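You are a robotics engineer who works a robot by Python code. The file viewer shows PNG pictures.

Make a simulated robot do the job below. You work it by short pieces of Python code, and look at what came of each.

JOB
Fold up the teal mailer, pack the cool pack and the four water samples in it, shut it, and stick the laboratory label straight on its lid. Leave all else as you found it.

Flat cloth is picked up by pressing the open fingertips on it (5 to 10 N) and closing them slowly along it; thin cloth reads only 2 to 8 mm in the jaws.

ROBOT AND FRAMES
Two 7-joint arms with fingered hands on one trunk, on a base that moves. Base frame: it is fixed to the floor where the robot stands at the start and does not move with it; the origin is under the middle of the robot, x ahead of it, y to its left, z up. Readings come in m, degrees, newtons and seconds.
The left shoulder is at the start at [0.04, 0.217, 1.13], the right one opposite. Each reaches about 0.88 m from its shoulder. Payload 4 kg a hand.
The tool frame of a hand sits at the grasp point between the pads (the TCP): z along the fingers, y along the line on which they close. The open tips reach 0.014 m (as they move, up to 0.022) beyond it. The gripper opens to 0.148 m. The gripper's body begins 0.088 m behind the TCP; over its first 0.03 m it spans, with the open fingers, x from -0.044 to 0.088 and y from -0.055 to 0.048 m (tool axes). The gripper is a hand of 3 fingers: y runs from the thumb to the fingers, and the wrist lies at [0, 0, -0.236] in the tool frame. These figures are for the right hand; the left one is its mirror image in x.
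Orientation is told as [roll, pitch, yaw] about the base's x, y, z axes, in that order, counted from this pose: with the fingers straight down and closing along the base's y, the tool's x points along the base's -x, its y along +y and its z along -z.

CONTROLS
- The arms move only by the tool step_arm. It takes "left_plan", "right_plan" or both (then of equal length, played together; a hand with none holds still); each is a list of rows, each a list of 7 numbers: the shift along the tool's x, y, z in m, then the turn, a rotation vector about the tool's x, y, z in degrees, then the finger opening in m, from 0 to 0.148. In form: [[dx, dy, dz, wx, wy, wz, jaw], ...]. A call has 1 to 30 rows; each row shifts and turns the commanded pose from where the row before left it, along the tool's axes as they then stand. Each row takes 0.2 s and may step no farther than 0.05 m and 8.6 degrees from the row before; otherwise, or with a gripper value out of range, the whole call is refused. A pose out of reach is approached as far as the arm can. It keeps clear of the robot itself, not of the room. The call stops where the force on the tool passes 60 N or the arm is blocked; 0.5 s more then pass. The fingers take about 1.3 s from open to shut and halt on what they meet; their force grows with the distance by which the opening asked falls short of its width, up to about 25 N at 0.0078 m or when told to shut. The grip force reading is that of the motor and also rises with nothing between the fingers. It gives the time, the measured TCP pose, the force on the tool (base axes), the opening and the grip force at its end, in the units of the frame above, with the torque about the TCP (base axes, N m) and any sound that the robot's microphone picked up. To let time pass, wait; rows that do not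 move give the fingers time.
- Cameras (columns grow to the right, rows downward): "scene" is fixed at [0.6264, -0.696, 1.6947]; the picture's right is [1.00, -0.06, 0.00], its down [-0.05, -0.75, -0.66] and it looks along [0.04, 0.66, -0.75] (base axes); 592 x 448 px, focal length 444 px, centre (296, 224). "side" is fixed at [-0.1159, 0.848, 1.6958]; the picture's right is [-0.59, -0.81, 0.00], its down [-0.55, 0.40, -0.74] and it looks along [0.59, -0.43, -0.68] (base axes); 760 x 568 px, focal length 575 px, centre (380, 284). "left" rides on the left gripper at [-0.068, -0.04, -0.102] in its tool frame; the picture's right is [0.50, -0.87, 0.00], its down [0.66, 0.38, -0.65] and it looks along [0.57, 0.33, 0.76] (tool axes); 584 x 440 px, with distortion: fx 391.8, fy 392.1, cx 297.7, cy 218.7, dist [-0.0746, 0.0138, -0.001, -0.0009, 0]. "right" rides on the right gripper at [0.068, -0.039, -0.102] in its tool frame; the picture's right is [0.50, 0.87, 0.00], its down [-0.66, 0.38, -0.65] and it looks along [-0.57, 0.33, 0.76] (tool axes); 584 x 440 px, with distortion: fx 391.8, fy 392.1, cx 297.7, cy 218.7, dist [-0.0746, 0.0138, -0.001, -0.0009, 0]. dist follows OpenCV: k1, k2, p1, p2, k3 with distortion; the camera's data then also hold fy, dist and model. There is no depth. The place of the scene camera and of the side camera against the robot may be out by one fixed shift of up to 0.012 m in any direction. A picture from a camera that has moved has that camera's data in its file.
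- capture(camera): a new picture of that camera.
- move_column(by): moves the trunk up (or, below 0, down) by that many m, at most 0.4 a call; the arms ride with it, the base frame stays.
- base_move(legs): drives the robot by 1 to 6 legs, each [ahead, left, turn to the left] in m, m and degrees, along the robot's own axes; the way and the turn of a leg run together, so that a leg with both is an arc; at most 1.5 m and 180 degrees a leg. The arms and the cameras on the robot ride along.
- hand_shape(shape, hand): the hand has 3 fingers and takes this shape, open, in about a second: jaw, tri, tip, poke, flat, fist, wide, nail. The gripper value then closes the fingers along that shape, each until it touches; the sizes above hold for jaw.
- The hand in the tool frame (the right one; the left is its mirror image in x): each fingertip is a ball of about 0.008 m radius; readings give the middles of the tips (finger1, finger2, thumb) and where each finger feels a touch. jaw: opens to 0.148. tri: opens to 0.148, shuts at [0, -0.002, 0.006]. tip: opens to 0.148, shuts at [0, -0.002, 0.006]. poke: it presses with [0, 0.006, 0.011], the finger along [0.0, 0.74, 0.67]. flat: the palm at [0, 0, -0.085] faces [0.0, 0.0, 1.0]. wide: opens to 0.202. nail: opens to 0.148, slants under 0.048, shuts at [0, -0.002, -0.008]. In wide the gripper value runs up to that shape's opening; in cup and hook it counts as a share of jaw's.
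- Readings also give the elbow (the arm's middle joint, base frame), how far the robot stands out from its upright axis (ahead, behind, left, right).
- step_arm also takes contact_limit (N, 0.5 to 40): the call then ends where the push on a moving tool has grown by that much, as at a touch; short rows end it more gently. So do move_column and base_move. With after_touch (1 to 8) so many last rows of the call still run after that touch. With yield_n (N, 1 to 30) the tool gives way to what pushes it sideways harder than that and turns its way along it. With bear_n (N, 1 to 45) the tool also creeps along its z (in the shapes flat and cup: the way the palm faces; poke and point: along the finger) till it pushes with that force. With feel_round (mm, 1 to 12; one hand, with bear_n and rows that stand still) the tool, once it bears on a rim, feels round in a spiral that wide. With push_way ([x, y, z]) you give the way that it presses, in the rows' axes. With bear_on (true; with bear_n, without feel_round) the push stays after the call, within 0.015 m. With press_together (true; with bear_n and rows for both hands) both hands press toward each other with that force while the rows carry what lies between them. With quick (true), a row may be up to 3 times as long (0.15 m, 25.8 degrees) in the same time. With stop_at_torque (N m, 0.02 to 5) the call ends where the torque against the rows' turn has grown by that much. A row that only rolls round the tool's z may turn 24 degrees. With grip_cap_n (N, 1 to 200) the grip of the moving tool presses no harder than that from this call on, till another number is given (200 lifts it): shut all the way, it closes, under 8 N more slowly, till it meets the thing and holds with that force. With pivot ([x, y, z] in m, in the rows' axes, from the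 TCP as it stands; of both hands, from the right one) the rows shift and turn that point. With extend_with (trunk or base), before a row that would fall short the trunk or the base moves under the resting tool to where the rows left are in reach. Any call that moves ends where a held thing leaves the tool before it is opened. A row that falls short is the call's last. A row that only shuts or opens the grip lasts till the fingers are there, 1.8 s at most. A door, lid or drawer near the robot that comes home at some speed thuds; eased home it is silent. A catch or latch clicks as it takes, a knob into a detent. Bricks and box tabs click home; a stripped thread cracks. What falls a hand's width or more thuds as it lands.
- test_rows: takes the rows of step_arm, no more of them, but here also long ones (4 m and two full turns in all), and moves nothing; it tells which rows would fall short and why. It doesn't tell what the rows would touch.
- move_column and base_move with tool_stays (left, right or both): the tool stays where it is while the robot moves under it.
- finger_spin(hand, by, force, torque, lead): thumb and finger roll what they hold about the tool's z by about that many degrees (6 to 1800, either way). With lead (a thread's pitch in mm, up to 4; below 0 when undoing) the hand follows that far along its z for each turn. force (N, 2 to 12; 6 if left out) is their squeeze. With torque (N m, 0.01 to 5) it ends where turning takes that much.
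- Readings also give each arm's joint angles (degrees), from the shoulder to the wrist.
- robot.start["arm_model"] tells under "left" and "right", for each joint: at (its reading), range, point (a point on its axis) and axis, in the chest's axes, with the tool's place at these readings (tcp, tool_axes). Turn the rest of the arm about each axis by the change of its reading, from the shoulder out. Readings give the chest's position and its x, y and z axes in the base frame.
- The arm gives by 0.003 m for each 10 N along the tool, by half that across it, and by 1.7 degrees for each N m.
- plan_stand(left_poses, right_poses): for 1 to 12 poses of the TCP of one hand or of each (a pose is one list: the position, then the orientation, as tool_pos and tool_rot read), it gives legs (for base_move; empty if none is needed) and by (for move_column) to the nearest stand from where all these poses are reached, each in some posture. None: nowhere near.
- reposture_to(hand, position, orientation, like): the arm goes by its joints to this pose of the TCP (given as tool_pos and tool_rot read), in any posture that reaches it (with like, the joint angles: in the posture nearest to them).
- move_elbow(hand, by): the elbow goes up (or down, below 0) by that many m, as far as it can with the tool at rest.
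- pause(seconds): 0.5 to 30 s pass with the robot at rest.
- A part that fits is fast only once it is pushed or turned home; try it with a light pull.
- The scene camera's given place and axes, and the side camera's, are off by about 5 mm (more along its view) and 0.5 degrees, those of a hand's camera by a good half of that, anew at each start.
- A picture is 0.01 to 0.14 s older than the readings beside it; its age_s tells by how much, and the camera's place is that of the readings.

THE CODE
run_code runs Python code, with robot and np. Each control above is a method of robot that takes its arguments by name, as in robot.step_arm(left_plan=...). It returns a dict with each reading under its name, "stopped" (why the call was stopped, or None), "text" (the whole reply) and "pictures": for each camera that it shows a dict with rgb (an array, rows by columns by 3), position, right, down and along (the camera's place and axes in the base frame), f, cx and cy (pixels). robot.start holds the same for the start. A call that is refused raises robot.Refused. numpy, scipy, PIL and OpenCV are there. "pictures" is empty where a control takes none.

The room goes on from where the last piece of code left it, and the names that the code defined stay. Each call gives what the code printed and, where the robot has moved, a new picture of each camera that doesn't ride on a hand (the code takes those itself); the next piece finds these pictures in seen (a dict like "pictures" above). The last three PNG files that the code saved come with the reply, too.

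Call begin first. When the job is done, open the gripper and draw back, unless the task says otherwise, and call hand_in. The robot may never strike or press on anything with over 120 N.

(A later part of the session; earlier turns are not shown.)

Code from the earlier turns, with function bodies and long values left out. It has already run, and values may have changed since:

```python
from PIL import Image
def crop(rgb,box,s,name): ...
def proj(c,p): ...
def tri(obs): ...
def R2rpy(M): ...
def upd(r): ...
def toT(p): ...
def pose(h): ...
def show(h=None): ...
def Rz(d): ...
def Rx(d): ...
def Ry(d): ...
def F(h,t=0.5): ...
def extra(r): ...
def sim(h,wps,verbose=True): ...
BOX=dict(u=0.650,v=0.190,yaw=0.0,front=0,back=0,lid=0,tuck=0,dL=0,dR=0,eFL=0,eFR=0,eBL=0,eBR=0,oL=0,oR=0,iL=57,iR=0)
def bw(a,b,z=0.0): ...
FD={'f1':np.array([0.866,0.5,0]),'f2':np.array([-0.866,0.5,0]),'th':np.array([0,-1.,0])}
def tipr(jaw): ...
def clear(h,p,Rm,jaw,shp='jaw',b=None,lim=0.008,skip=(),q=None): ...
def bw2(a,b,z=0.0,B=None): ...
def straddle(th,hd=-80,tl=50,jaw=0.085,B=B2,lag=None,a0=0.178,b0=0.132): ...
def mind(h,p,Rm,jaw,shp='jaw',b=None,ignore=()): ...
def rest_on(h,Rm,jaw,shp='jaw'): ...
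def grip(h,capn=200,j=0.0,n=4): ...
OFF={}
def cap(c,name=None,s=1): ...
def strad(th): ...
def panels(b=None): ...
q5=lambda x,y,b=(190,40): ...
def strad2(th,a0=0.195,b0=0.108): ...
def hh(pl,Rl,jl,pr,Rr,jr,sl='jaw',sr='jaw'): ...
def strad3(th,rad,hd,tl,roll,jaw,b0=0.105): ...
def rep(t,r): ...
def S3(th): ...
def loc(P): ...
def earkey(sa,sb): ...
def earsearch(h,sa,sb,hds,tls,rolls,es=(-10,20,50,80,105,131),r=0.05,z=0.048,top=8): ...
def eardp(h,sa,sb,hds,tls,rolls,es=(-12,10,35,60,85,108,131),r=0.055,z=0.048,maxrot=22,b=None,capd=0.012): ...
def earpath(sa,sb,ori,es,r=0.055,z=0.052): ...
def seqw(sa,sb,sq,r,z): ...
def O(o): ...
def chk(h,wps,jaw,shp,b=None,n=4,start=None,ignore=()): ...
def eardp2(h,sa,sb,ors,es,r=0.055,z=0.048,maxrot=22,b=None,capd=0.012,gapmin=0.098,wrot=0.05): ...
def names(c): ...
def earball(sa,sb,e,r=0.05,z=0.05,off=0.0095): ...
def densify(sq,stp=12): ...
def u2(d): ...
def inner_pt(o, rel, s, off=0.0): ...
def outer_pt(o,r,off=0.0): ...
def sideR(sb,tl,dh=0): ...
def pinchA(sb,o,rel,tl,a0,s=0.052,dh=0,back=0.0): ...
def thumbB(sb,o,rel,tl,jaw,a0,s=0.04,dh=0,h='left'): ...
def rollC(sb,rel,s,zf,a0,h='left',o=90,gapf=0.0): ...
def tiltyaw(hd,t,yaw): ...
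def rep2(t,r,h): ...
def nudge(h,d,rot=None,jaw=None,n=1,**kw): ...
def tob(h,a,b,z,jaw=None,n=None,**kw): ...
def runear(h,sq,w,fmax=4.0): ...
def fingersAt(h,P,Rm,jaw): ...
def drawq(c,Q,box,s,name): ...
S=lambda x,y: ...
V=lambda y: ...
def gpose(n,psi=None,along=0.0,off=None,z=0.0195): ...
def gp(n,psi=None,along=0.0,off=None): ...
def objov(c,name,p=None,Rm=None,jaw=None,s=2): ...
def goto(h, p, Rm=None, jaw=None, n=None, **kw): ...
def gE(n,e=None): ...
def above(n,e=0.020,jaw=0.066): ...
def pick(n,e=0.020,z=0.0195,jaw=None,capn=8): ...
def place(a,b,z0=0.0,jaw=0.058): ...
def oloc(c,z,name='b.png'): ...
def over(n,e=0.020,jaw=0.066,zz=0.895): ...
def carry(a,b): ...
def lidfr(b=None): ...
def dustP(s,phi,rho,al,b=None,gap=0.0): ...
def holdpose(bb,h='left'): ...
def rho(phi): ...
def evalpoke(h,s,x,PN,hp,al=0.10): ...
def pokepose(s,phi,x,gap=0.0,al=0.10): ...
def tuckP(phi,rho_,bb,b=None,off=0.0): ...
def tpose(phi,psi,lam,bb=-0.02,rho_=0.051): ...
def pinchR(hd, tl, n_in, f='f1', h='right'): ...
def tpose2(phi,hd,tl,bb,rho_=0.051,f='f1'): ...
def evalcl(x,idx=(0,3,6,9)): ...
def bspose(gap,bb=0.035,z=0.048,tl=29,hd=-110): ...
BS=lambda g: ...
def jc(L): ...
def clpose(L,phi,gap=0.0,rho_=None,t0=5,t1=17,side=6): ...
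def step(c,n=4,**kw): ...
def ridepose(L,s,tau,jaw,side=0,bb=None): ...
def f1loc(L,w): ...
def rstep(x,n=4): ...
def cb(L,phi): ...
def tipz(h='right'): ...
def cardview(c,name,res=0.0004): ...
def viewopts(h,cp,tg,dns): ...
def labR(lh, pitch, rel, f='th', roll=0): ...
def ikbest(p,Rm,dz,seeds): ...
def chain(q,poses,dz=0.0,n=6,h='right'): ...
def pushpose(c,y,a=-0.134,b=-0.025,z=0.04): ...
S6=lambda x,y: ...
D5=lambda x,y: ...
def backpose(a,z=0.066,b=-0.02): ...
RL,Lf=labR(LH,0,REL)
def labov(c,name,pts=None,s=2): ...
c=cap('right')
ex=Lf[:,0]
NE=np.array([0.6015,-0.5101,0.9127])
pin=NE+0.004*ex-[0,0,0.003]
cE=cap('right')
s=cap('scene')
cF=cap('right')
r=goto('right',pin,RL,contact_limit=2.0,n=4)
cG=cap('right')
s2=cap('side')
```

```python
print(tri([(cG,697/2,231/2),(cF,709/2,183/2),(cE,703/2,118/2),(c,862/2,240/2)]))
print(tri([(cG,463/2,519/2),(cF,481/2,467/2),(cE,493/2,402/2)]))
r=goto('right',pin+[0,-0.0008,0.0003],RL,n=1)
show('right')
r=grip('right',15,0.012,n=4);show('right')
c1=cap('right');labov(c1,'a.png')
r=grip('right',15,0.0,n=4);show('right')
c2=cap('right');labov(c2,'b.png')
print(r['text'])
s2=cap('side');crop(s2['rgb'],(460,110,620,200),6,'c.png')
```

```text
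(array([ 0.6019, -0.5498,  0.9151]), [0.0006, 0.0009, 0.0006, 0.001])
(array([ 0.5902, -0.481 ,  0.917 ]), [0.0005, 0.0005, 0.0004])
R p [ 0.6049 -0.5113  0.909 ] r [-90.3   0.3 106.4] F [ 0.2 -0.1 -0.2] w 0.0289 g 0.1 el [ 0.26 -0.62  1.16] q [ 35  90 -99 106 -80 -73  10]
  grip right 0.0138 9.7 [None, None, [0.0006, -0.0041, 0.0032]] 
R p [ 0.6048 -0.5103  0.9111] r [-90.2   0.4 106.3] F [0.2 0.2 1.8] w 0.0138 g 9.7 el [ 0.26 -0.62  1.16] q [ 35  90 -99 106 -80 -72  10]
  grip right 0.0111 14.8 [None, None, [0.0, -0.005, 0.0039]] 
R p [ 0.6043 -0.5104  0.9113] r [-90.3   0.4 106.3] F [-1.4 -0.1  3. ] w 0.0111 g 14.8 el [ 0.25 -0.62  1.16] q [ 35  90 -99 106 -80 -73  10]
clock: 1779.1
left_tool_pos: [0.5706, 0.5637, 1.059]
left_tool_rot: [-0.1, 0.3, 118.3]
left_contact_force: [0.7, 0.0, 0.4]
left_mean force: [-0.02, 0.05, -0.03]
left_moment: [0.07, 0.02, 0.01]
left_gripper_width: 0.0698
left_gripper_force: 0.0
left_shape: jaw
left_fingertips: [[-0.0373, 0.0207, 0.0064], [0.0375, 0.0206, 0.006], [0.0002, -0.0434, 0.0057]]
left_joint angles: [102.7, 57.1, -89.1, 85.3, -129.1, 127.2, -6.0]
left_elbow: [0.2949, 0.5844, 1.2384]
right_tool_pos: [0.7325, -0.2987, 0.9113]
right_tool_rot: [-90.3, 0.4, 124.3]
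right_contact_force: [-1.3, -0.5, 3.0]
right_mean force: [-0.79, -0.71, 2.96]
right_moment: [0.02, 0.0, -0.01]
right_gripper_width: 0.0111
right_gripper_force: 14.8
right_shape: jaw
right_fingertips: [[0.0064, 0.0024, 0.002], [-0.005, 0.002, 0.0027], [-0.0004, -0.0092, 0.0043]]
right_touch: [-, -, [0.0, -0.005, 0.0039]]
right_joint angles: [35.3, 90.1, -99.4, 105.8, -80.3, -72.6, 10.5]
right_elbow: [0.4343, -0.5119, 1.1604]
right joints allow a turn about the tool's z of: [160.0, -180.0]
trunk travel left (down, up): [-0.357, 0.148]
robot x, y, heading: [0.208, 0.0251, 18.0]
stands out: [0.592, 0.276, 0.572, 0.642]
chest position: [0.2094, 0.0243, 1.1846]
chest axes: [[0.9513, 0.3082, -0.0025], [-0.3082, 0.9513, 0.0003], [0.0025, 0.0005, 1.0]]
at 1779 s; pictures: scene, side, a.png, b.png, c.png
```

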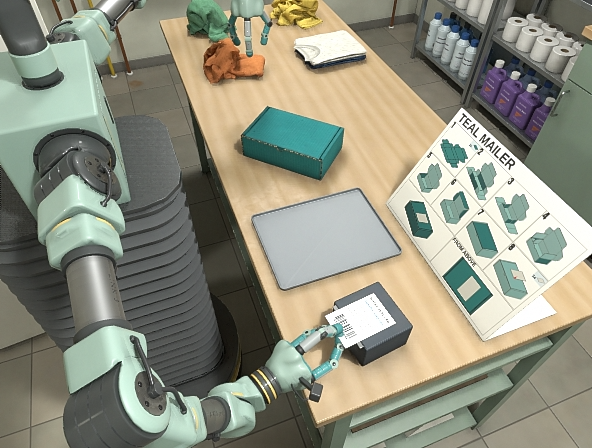

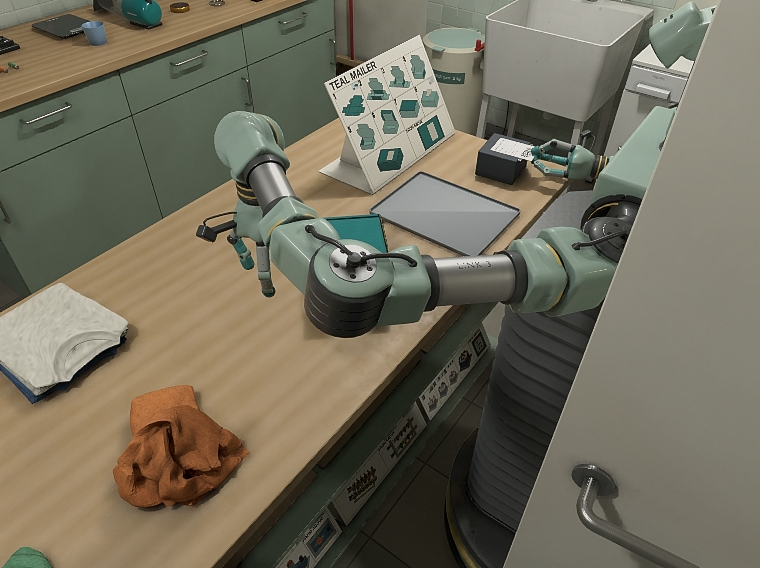

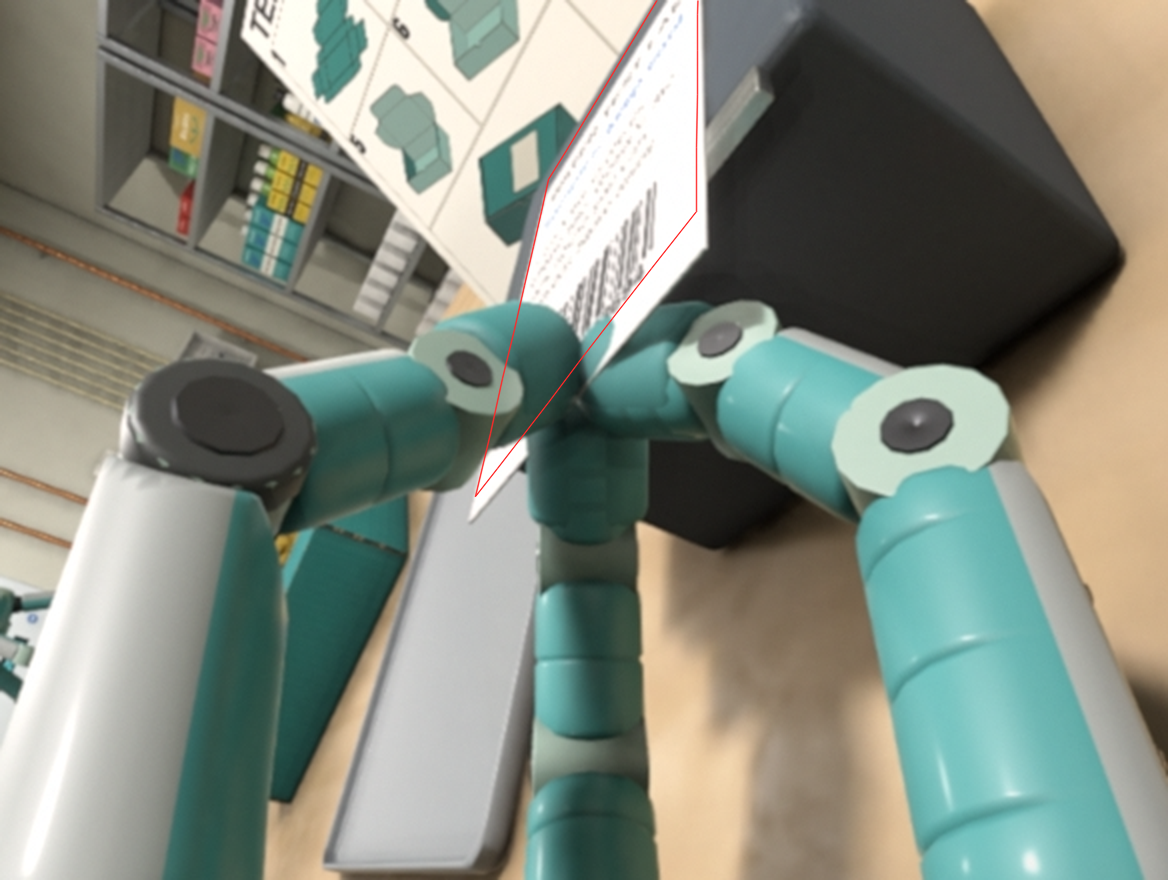

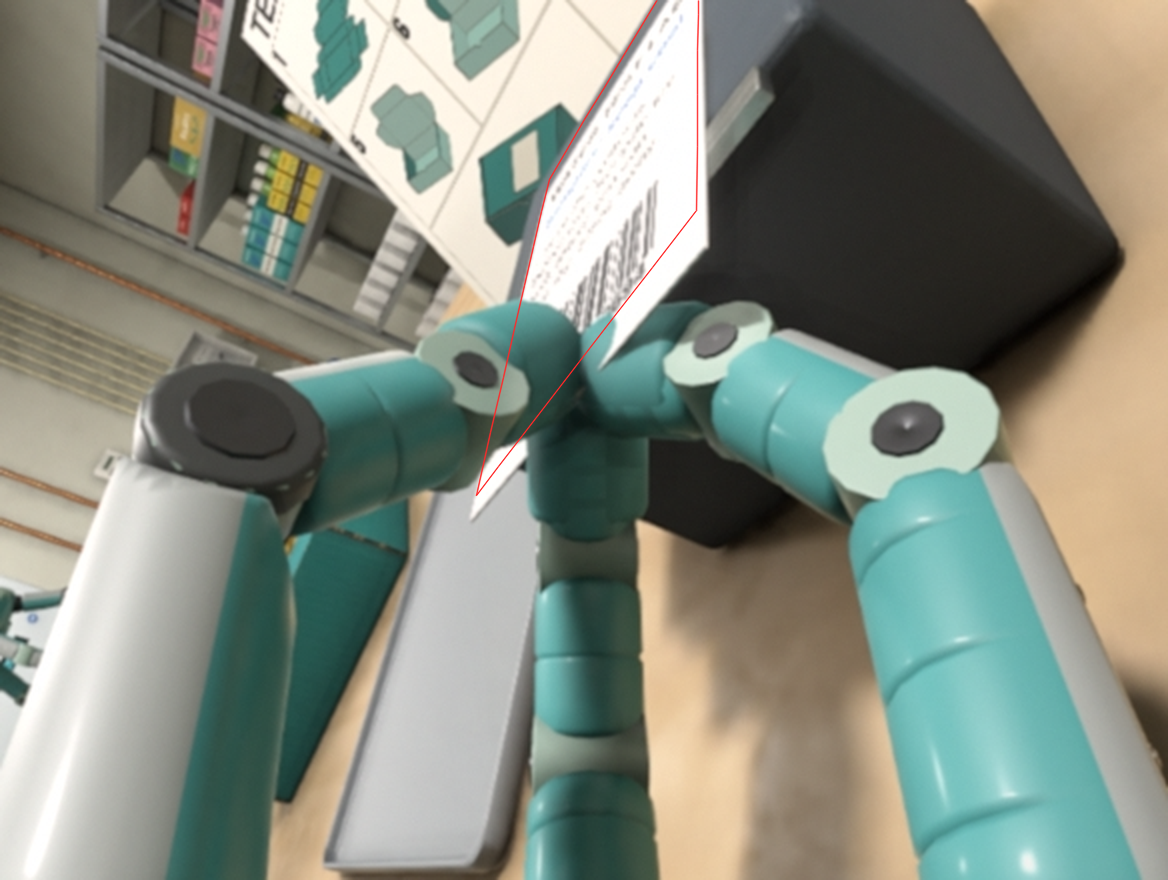

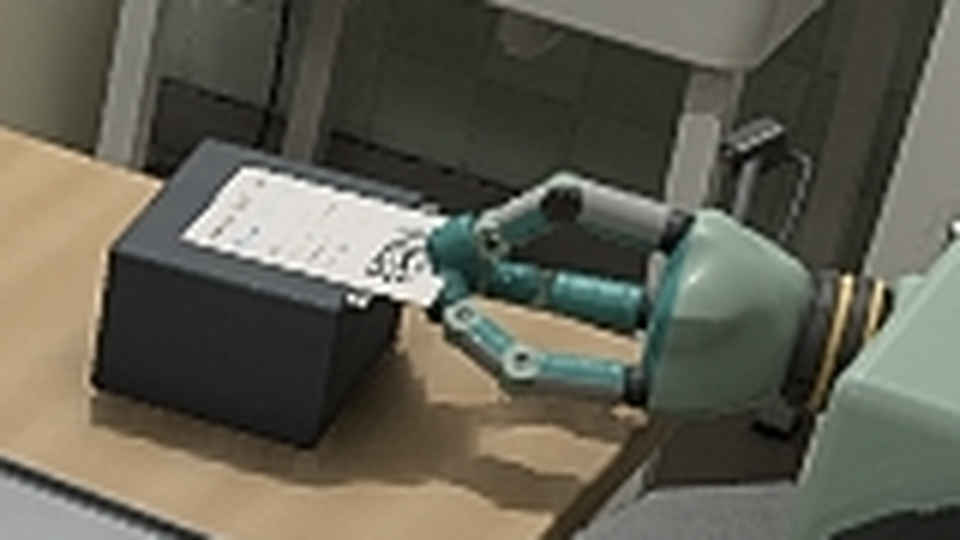

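```python
r=grip('left',15,0.012,n=4);print(r['left_fingertips'])
r=grip('left',15,0.0,n=4);print(r['left_fingertips'])
cl=cap('left','a.png',1.5)
r=grip('left',25,0.0,n=2);print(r['left_fingertips'])
r=grip('left',25,0.07,n=3)
print(r['right_fingertips'],r.get('right_touch'),F('right',1.0))
c3=cap('right');crop(c3['rgb'],(200,90,400,280),5,'b.png')
```

```text
grip left 0.0122 0.1 None 
[[-0.012, 0.0072, 0.0054], [0.0127, 0.0069, 0.0063], [-0.0004, -0.014, 0.0052]]
  grip left 0.0002 14.7 None 
[[-0.0044, 0.0035, 0.0058], [0.0055, 0.0045, 0.0064], [-0.0001, -0.0061, 0.0057]]
  grip left 0.0002 24.7 None 
[[-0.0048, 0.0037, 0.006], [0.005, 0.003, 0.0061], [0.0006, -0.0053, 0.0065]]
  grip left 0.0695 0.1 None 
[[0.0064, 0.0024, 0.002], [-0.005, 0.002, 0.0027], [-0.0004, -0.0092, 0.0043]] [None, None, [0.0, -0.0053, 0.0037]] [-1.55 -0.23  3.1 ]
at 1790 s; pictures: scene, side, a.png, b.png
```

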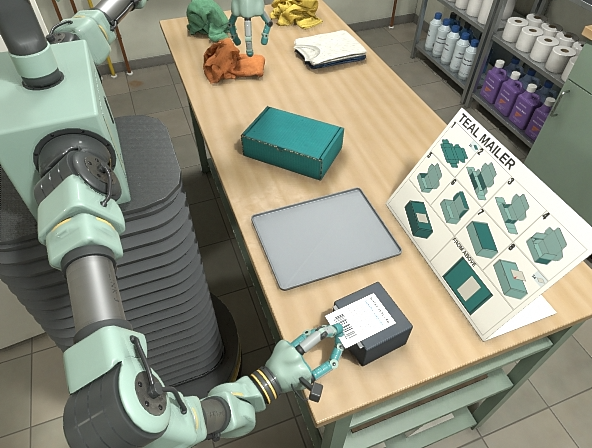

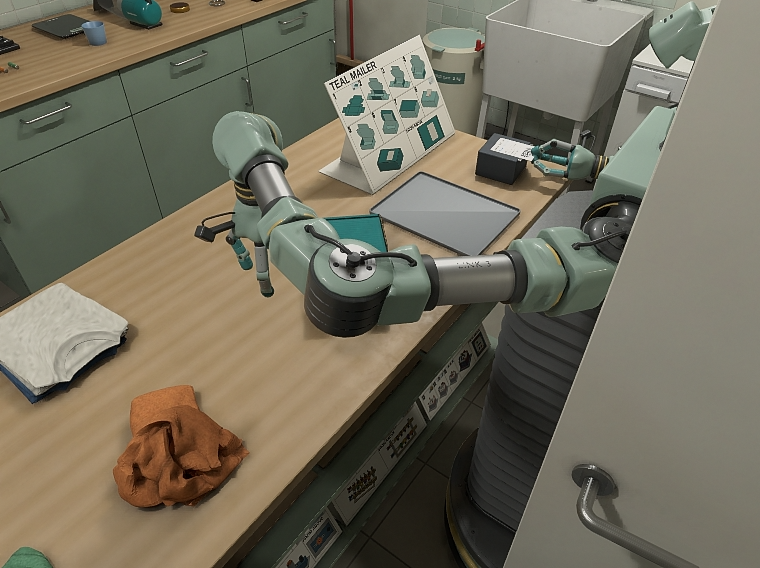

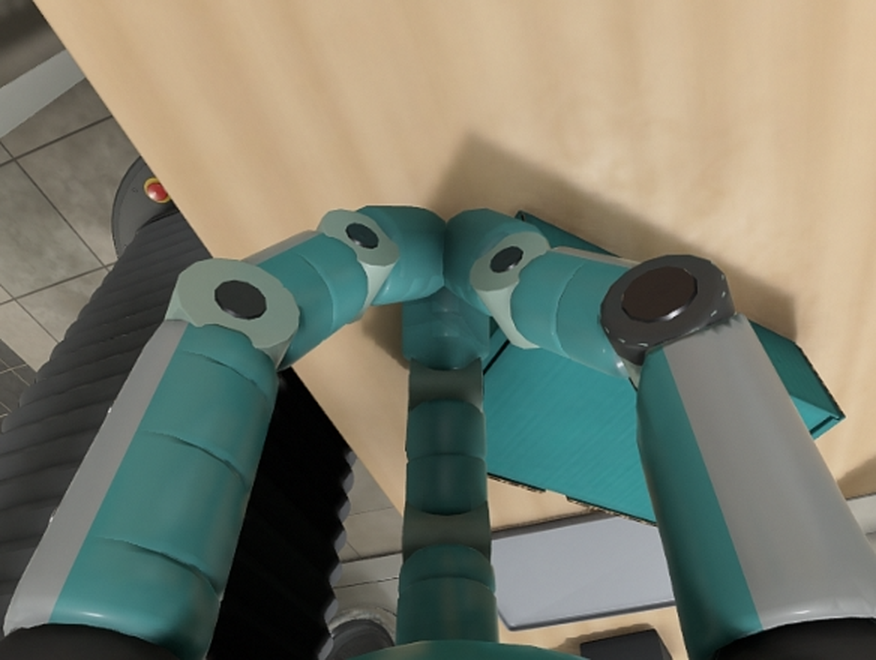

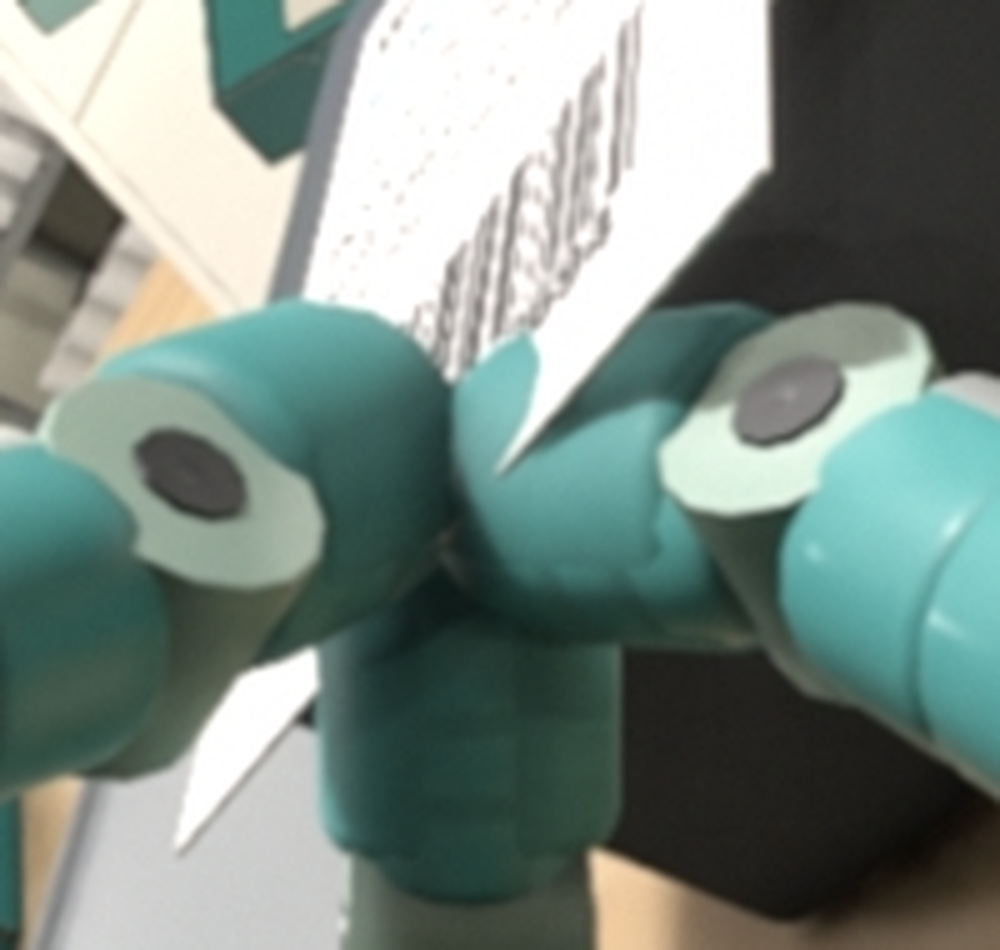

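```python
def st(h='right'):
    r=upd(robot.pause(seconds=0.5));p,Rm=pose(h)
    print(p.round(4),'F',toT(r[h+'_contact_force']).round(2),'w',r[h+'_gripper_width'],'g',r[h+'_gripper_force'],r[h+'_fingertips'],r.get(h+'_touch'),extra(r))
for i in range(2):
    r=nudge('right',[0,0,0.0015],None,None,1);print(extra(r));st()
c3=cap('right');crop(c3['rgb'],(200,90,400,280),5,'b.png');labov(c3,'a.png')
```

```text
[ 0.6048 -0.512   0.912 ] F [-1.36  0.34  0.7 ] w 0.0095 g 15.1 [[0.0059, 0.0025, 0.0028], [-0.005, 0.0017, 0.0035], [-0.0004, -0.0083, 0.004]] [None, None, [-0.0003, -0.0038, 0.0038]] 

[ 0.605  -0.5111  0.9137] F [-0.04  0.85  0.1 ] w 0.0094 g 15.1 [[0.0059, 0.0025, 0.0028], [-0.005, 0.0017, 0.0035], [-0.0004, -0.0083, 0.004]] [None, None, [0.0005, -0.0042, 0.0035]]
at 1792 s; pictures: scene, side, b.png, a.png
```

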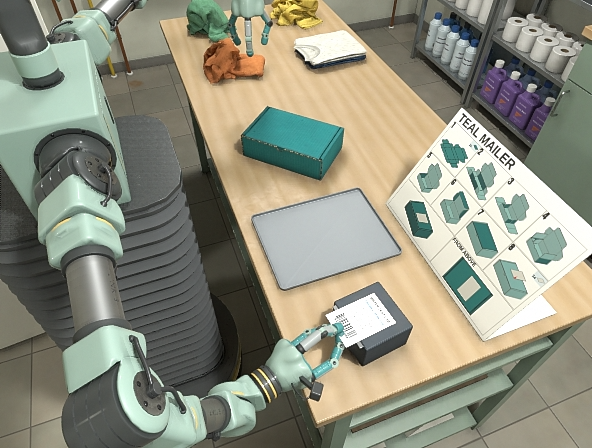

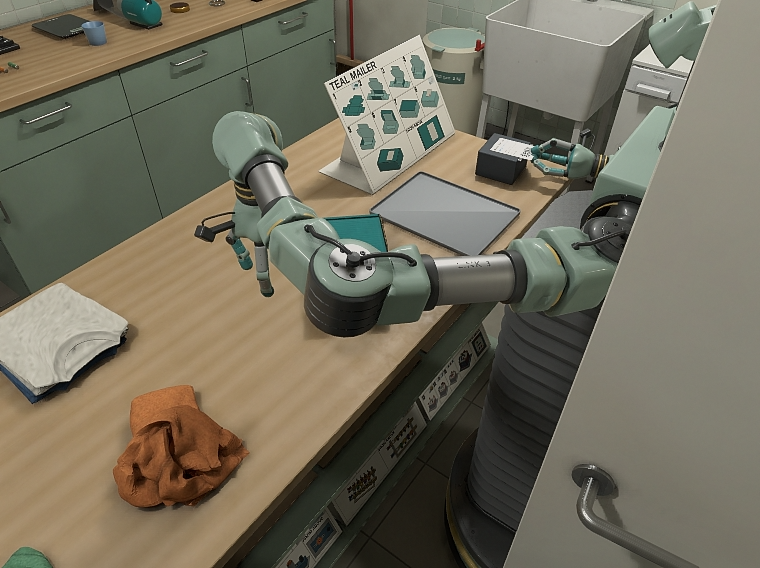

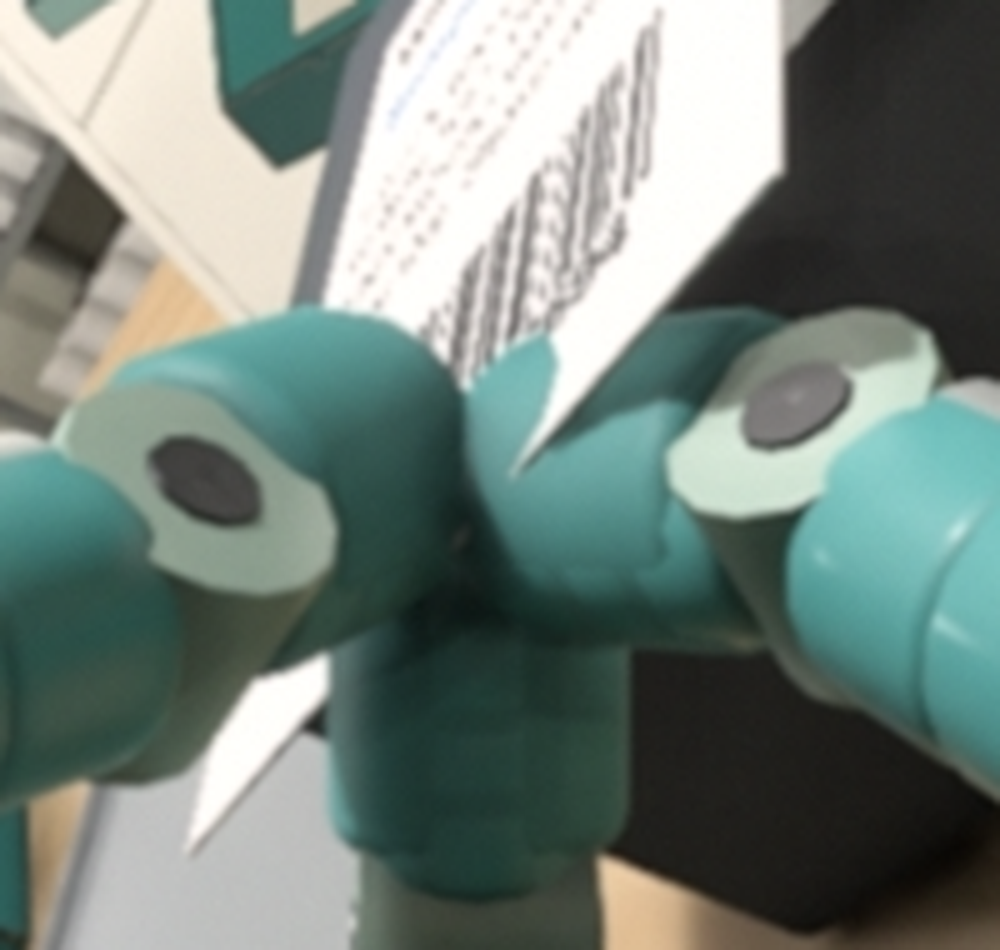

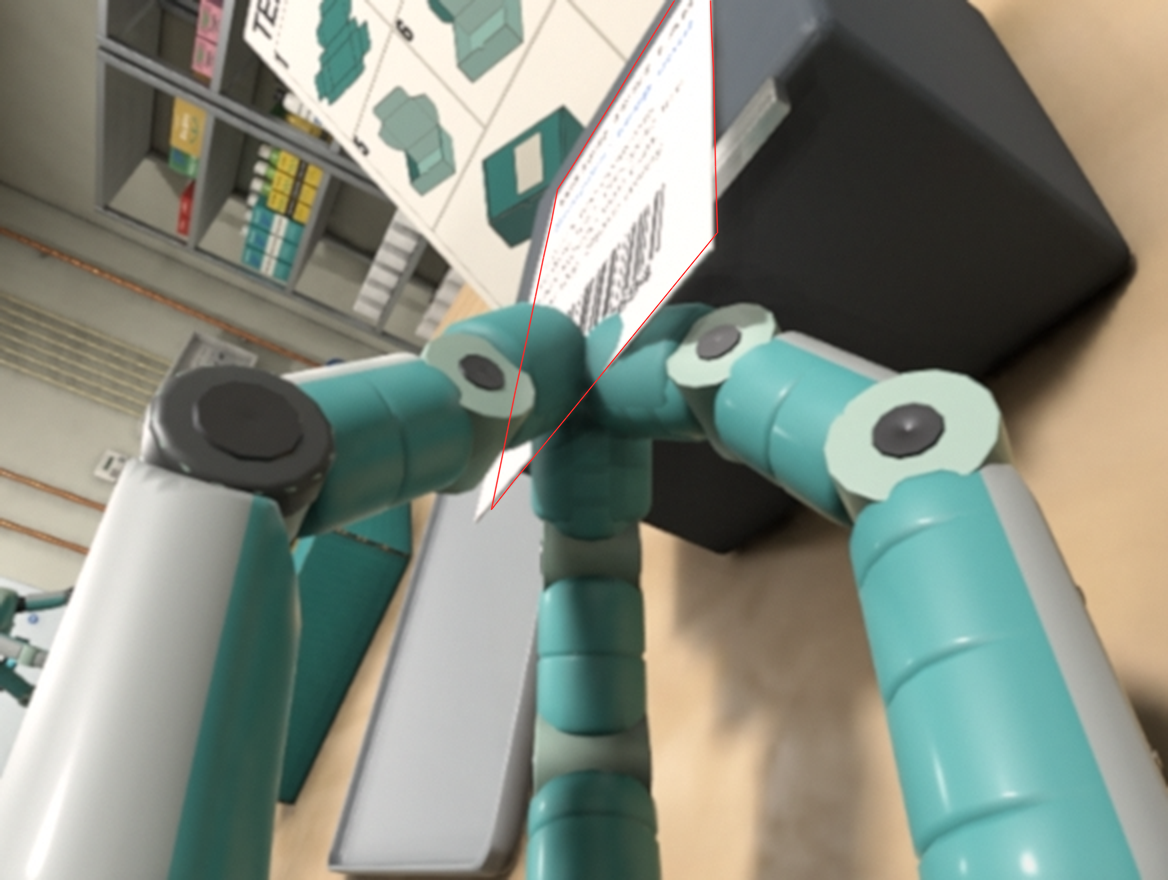

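```python
for i in range(3):
    r=nudge('right',[0,0,0.003],None,None,1);print(extra(r));st()
c3=cap('right');labov(c3,'a.png')
s=cap('scene');crop(s['rgb'],(270,260,430,380),6,'b.png')
s2=cap('side');crop(s2['rgb'],(460,110,620,200),6,'c.png')
```

```text
[ 0.6057 -0.5114  0.9156] F [-0.13 -0.06 -0.6 ] w 0.0094 g 14.6 [[0.0059, 0.0025, 0.0028], [-0.005, 0.0017, 0.0035], [-0.0004, -0.0083, 0.004]] [None, None, [0.0011, -0.0041, 0.0036]] 

[ 0.606  -0.5124  0.9187] F [ 0.16  0.16 -0.5 ] w 0.0094 g 15.5 [[0.0059, 0.0025, 0.0028], [-0.005, 0.0017, 0.0035], [-0.0004, -0.0083, 0.004]] [None, None, [0.0004, -0.0044, 0.0039]] 

[ 0.6056 -0.5115  0.922 ] F [0.41 0.6  0.3 ] w 0.0094 g 14.6 [[0.0059, 0.0025, 0.0028], [-0.005, 0.0017, 0.0035], [-0.0004, -0.0083, 0.004]] [None, None, [-0.0001, -0.0039, 0.0044]]
at 1796 s; pictures: scene, side, a.png, b.png, c.png
```

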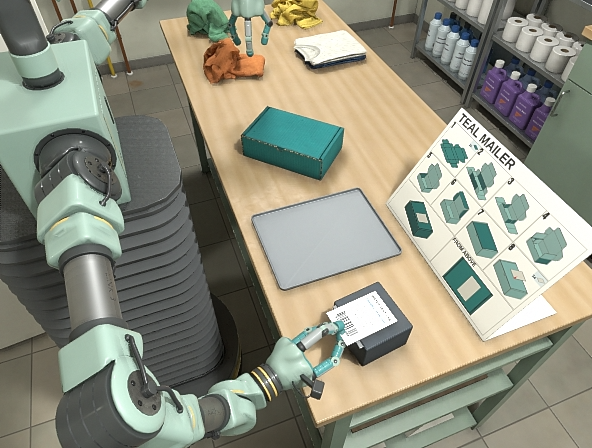

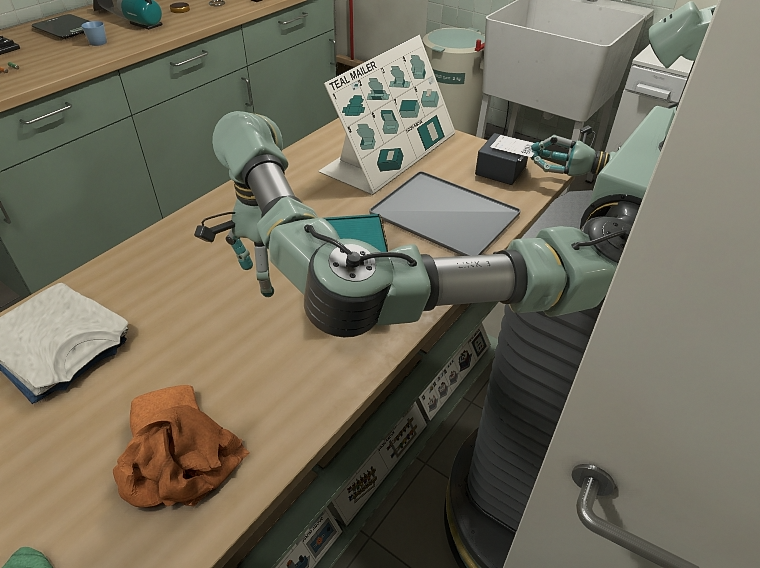

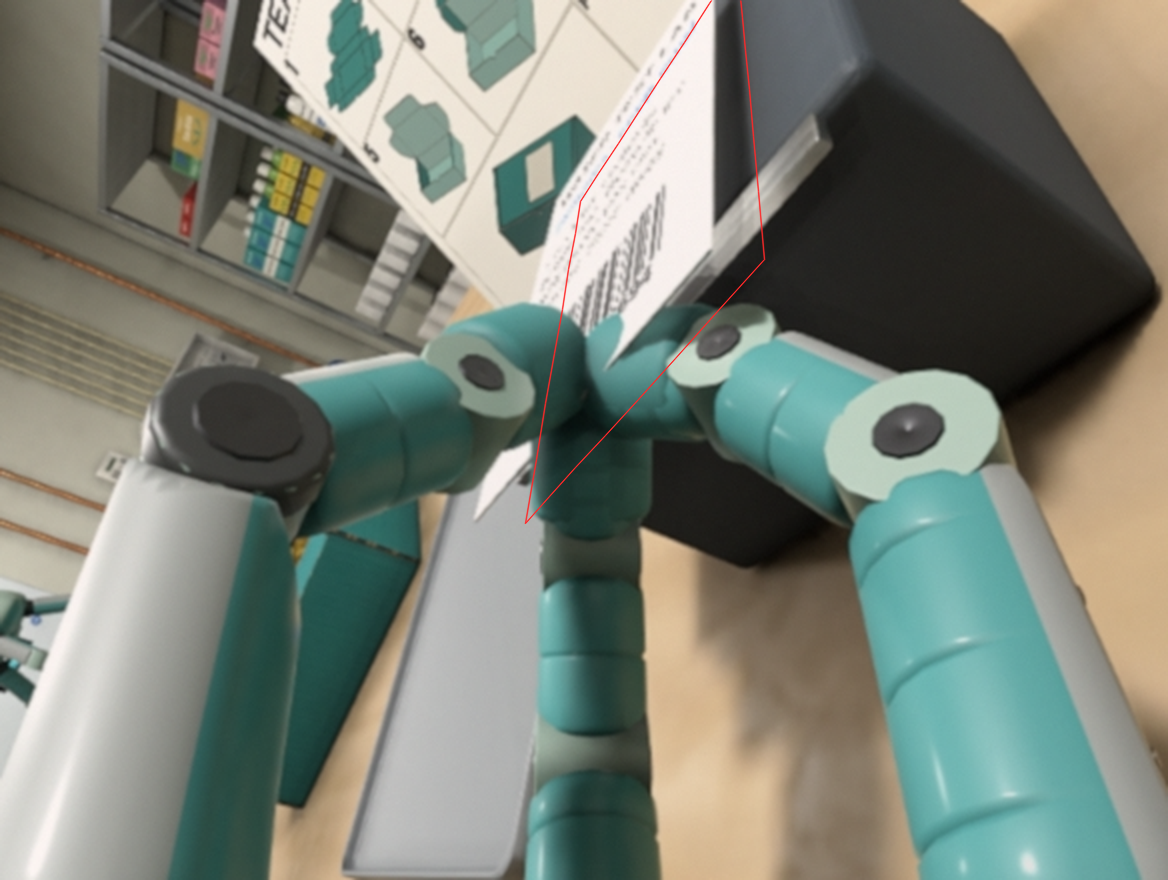

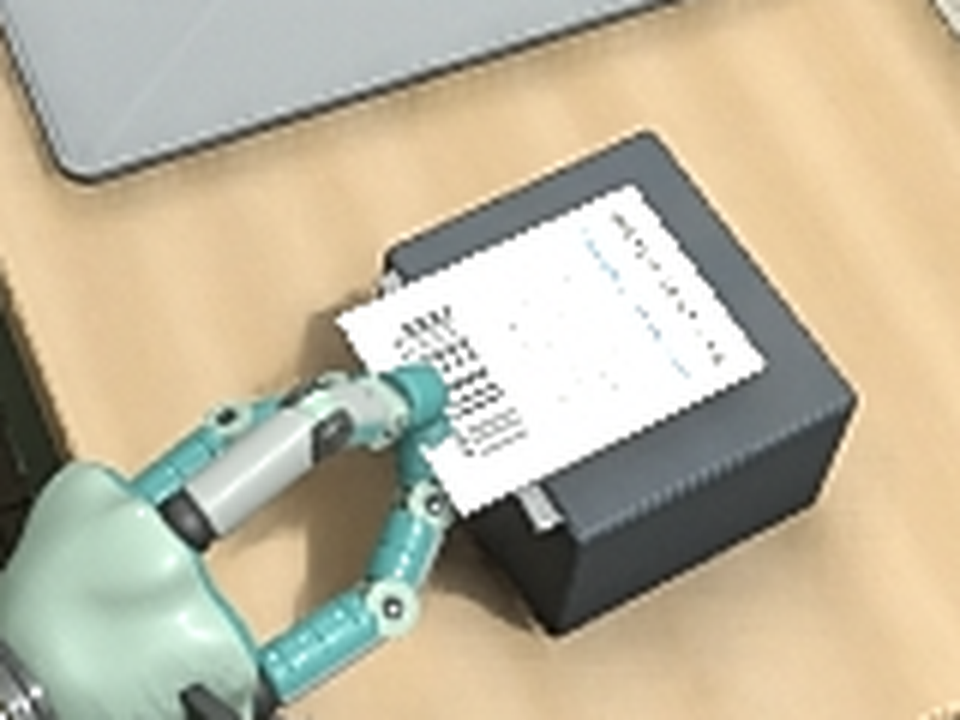

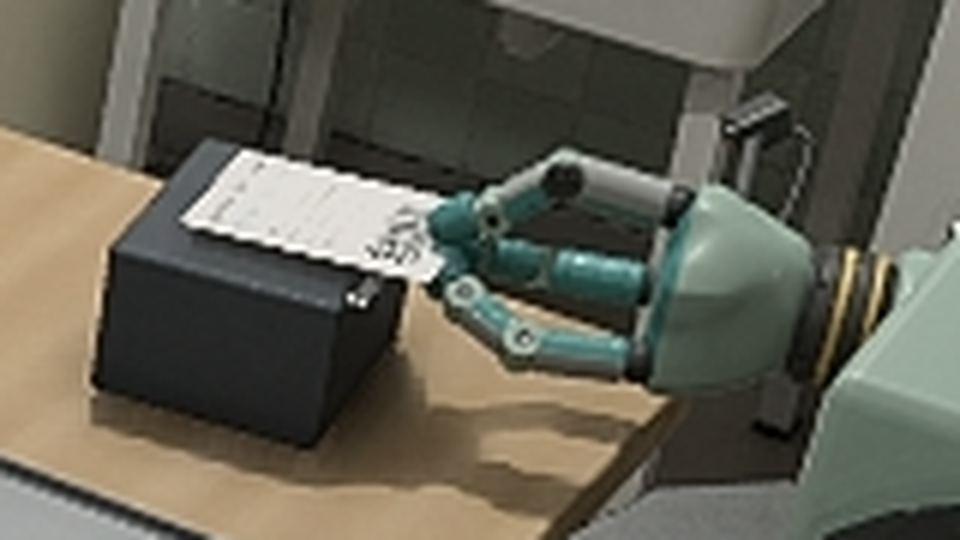

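```python
r=nudge('right',[0,0,0.05],None,None,7);print(extra(r));st()
h1=cap('right');P1=pose('right')
s1=cap('scene');t1=cap('side')
r=robot.pause(seconds=3);upd(r)
h2=cap('right')
Image.fromarray(np.hstack([h1['rgb'][0:280,220:400],h2['rgb'][0:280,220:400]])).resize((360*3,280*3),Image.LANCZOS).save('a.png')
crop(s1['rgb'],(280,240,440,360),6,'b.png');crop(t1['rgb'],(460,90,620,180),6,'c.png')
```

```text
[ 0.6049 -0.5124  0.9711] F [0.38 0.19 0.4 ] w 0.0093 g 14.7 [[0.0059, 0.0025, 0.0028], [-0.005, 0.0017, 0.0035], [-0.0004, -0.0083, 0.004]] [None, None, [-0.0002, -0.0038, 0.0043]]
at 1801 s; pictures: scene, side, a.png, b.png, c.png
```

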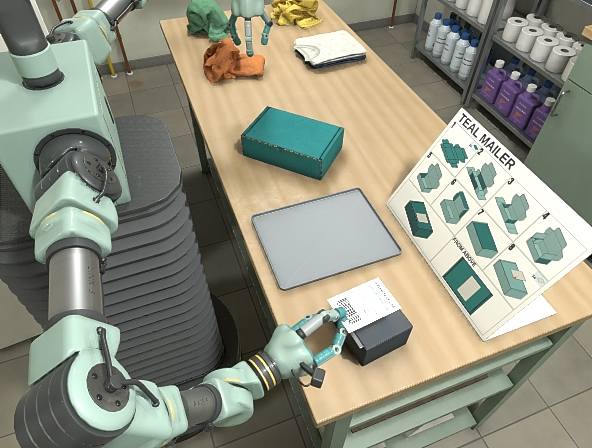

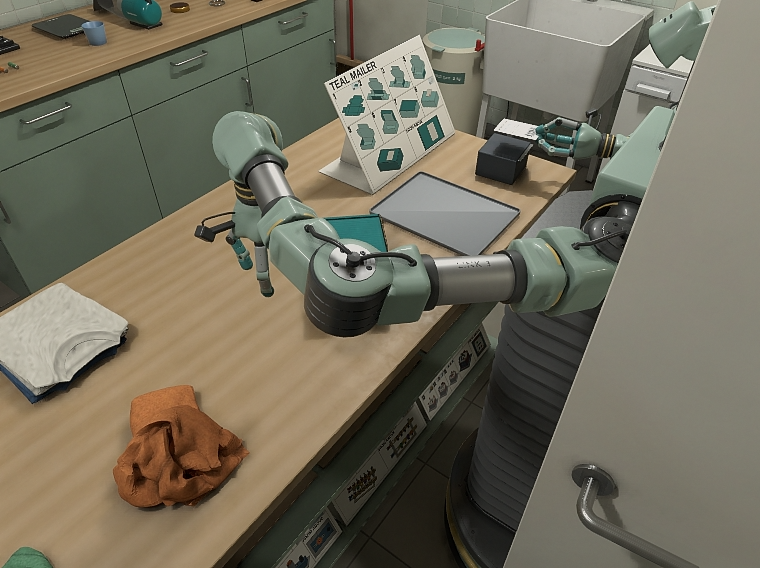

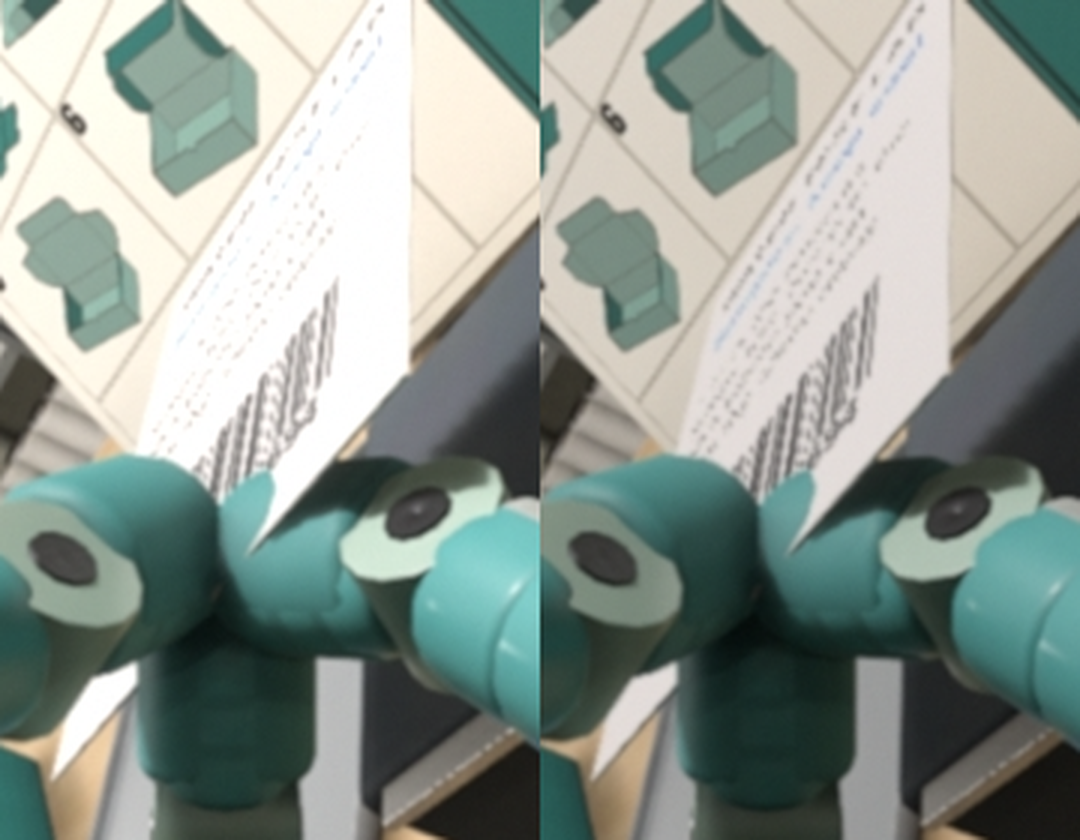

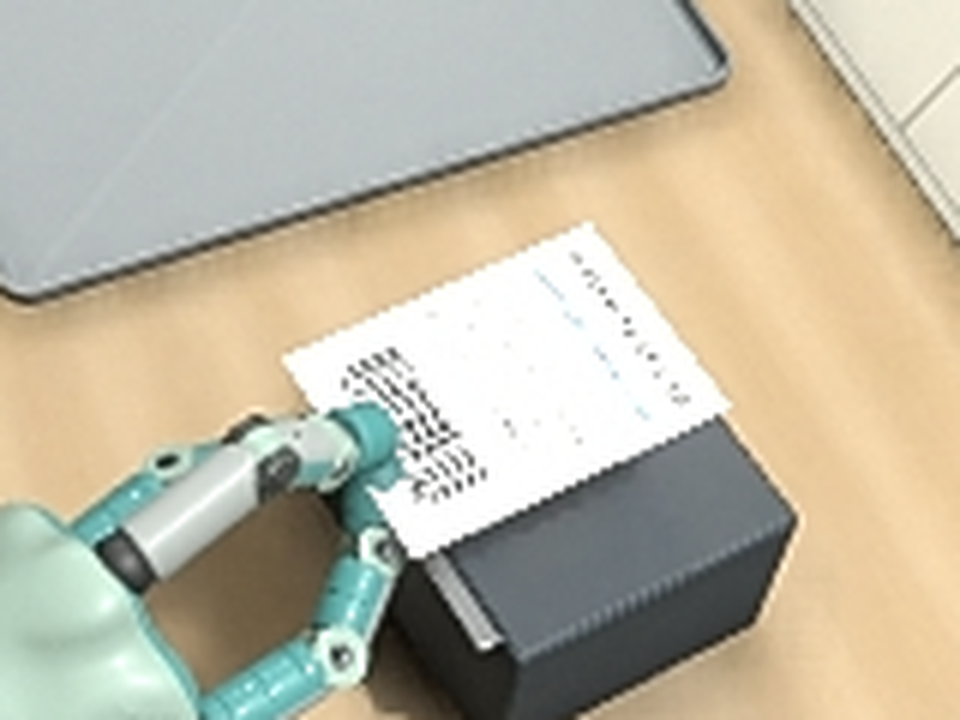

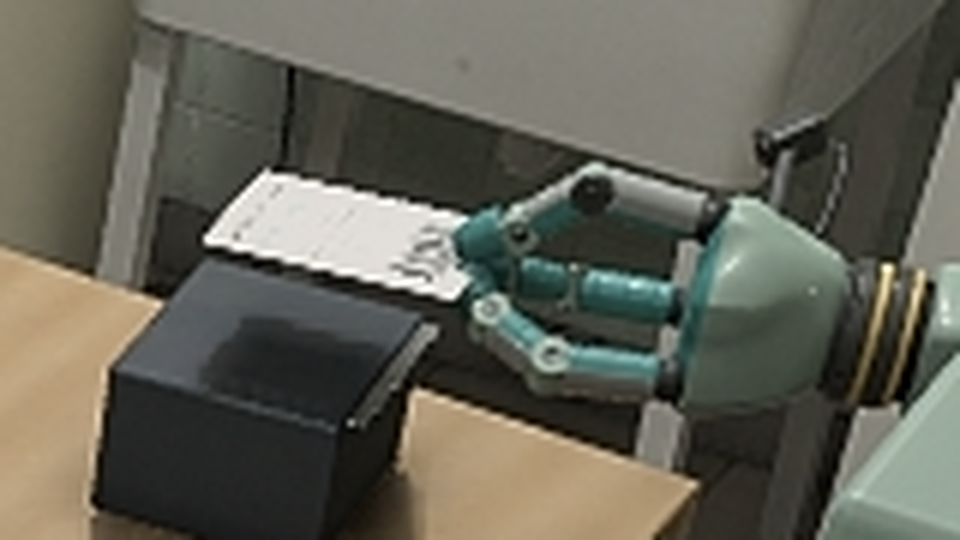

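```python
from scipy.optimize import least_squares
LW,LL=0.0765,0.115
def lcorn(Rl,pl,w=None,l=None):
    w=w or LW;l=l or LL
    return {k:pl+Rl@np.array(v) for k,v in dict(nearR=(0,-w/2,0),nearL=(0,w/2,0),farL=(l,w/2,0),farR=(l,-w/2,0)).items()}
obs=[(s1,'nearL',280+281/6,240+357/6,1),(s1,'farL',280+591/6,240+221/6,1),(s1,'farR',280+734/6,240+405/6,1),(s1,'nearR',280+412/6,240+562/6,1),
     (t1,'farR',460+268/6,90+168/6,0.7),(t1,'farL',460+201/6,90+245/6,0.7),(t1,'nearL',460+455/6,90+302/6,0.7),
     (h2,'nearR',220+409/3,372/3,0.4),(h2,'nearL',220+52/3,778/3,0.4),(h2,'farL',220+171/3,308/3,0.4)]
p,Rm=P1
def res(x):
    Rl=Rz(x[3])@Ry(x[4])@Rx(x[5]);C=lcorn(Rl,x[:3],x[6],x[7])
    return np.concatenate([(proj(c_,C[k])[0]-[u,v])*w for c_,k,u,v,w in obs])
sol=least_squares(res,[0.60,-0.512,0.975,6,0,0,LW,LL],x_scale=[.001]*3+[1]*3+[.001]*2);x=sol.x
print(x.round(4),res(x).round(1))
Rl=Rz(x[3])@Ry(x[4])@Rx(x[5]);print('in tool: near centre',(Rm.T@(x[:3]-p)).round(4),'axes',(Rm.T@Rl).round(3))
print(p,R2rpy(Rm))
for k in('nearL','farL','farR','nearR'):
    o=[(c_,u,v) for c_,kk,u,v,w in obs if kk==k];print(k,tri(o))
```

```text
[ 0.6025 -0.5067  0.9718  5.958   1.1743  0.1078  0.0795  0.1159] [-0.8 -0.3 -1.3 -0.6 -0.7  0.2 -0.  -0.1 -0.7 -0.3 -0.5 -0.7 -0.1 -0.4  0.  -0.2  0.3 -0.1  0.8 -1. ]
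in tool: near centre [-0.0061 -0.0007 -0.0007] axes [[ 0.181 -0.983  0.013]
 [ 0.025 -0.008 -1.   ]
 [ 0.983  0.181  0.023]]
[ 0.6049 -0.5124  0.9711] [-90.2   0.4 106.4]
nearL (array([ 0.5986, -0.4674,  0.9713]), [0.0012, 0.001, 0.0009])
farL (array([ 0.7129, -0.4555,  0.9687]), [0.003, 0.0023, 0.0021])
farR (array([ 0.721 , -0.5349,  0.9695]), [0.002, 0.002])
nearR (array([ 0.6065, -0.5463,  0.9717]), [0.0001, 0.0001])
at 1801 s; pictures: none, as the robot has not moved
```

```python
LW,LL=0.078,0.116
pLt=Rm.T@(x[:3]-p);RLt=Rm.T@Rl
def labhand(pitch,dz=0.0,a=0.058,b=-0.019,dyaw=0,roll=0):
    Rl=Rz(BOX['yaw']+dyaw)@Ry(pitch)@Rx(roll);far=bw(a,b,0.0725+dz);near=far-Rl@np.array([LL,0,0])
    Rh=Rl@RLt.T;return near-Rh@pLt,Rh
for pt in (10,13,16,19):
    ph,Rh=labhand(pt);print(pt,ph.round(3),R2rpy(Rh).round(1),[ (j,mind('right',ph,Rh,j,'jaw',None,())) for j in (0.003,0.025)])
```

```text
10 [0.729 0.049 0.935] [-81.5  -1.1 143.6] [(0.003, (np.float64(-0.006099513802669335), 'front/f1.m')), (0.025, (np.float64(-0.010530285206773921), 'front/f1.m'))]
13 [0.73  0.049 0.941] [-78.5  -1.6 143.5] [(0.003, (np.float64(0.0012298848967699258), 'front/f1.m')), (0.025, (np.float64(-0.0036447414899765285), 'front/f1.m'))]
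16 [0.731 0.05  0.947] [-75.6  -2.2 143.4] [(0.003, (np.float64(0.008159385357915341), 'front/f1.m')), (0.025, (np.float64(0.0036852835216401466), 'front/f1.m'))]
19 [0.732 0.052 0.953] [-72.6  -2.7 143.3] [(0.003, (np.float64(0.015334556774637883), 'front/f1.m')), (0.025, (np.float64(0.011010247308453496), 'front/f1.m'))]
at 1801 s; pictures: none, as the robot has not moved
```

```python
PT=17
hov=labhand(PT,0.035)
via=(np.array([0.66,-0.25,1.0]),Rz(25)@Ry(6)@RLt.T)
wps=[(via[0],via[1],None),(hov[0],hov[1],None)]
sim('right',wps+[(*labhand(PT),None)])
chk('right',wps,0.003,'jaw')
print(hh(*pose('left'),0.07,*hov,0.003))
```

```text
q [ 54  77 -91 136 -45 -36 -52] el [ 0.33 -0.61  1.12] err 0.000
   q [  80   27 -105  115    2  -41  -75] el [ 0.57 -0.4   1.12] err 0.000
   q [  75   27 -105  112   -4  -40  -75] el [ 0.57 -0.4   1.09] err 0.000
  worst 0.000 doorgap 9.000 | every row is in reach
   front/f2.tip:235 | front/f1.m:45
(0.251, 'f2.m', 'th.d')
at 1801 s; pictures: scene, side
```

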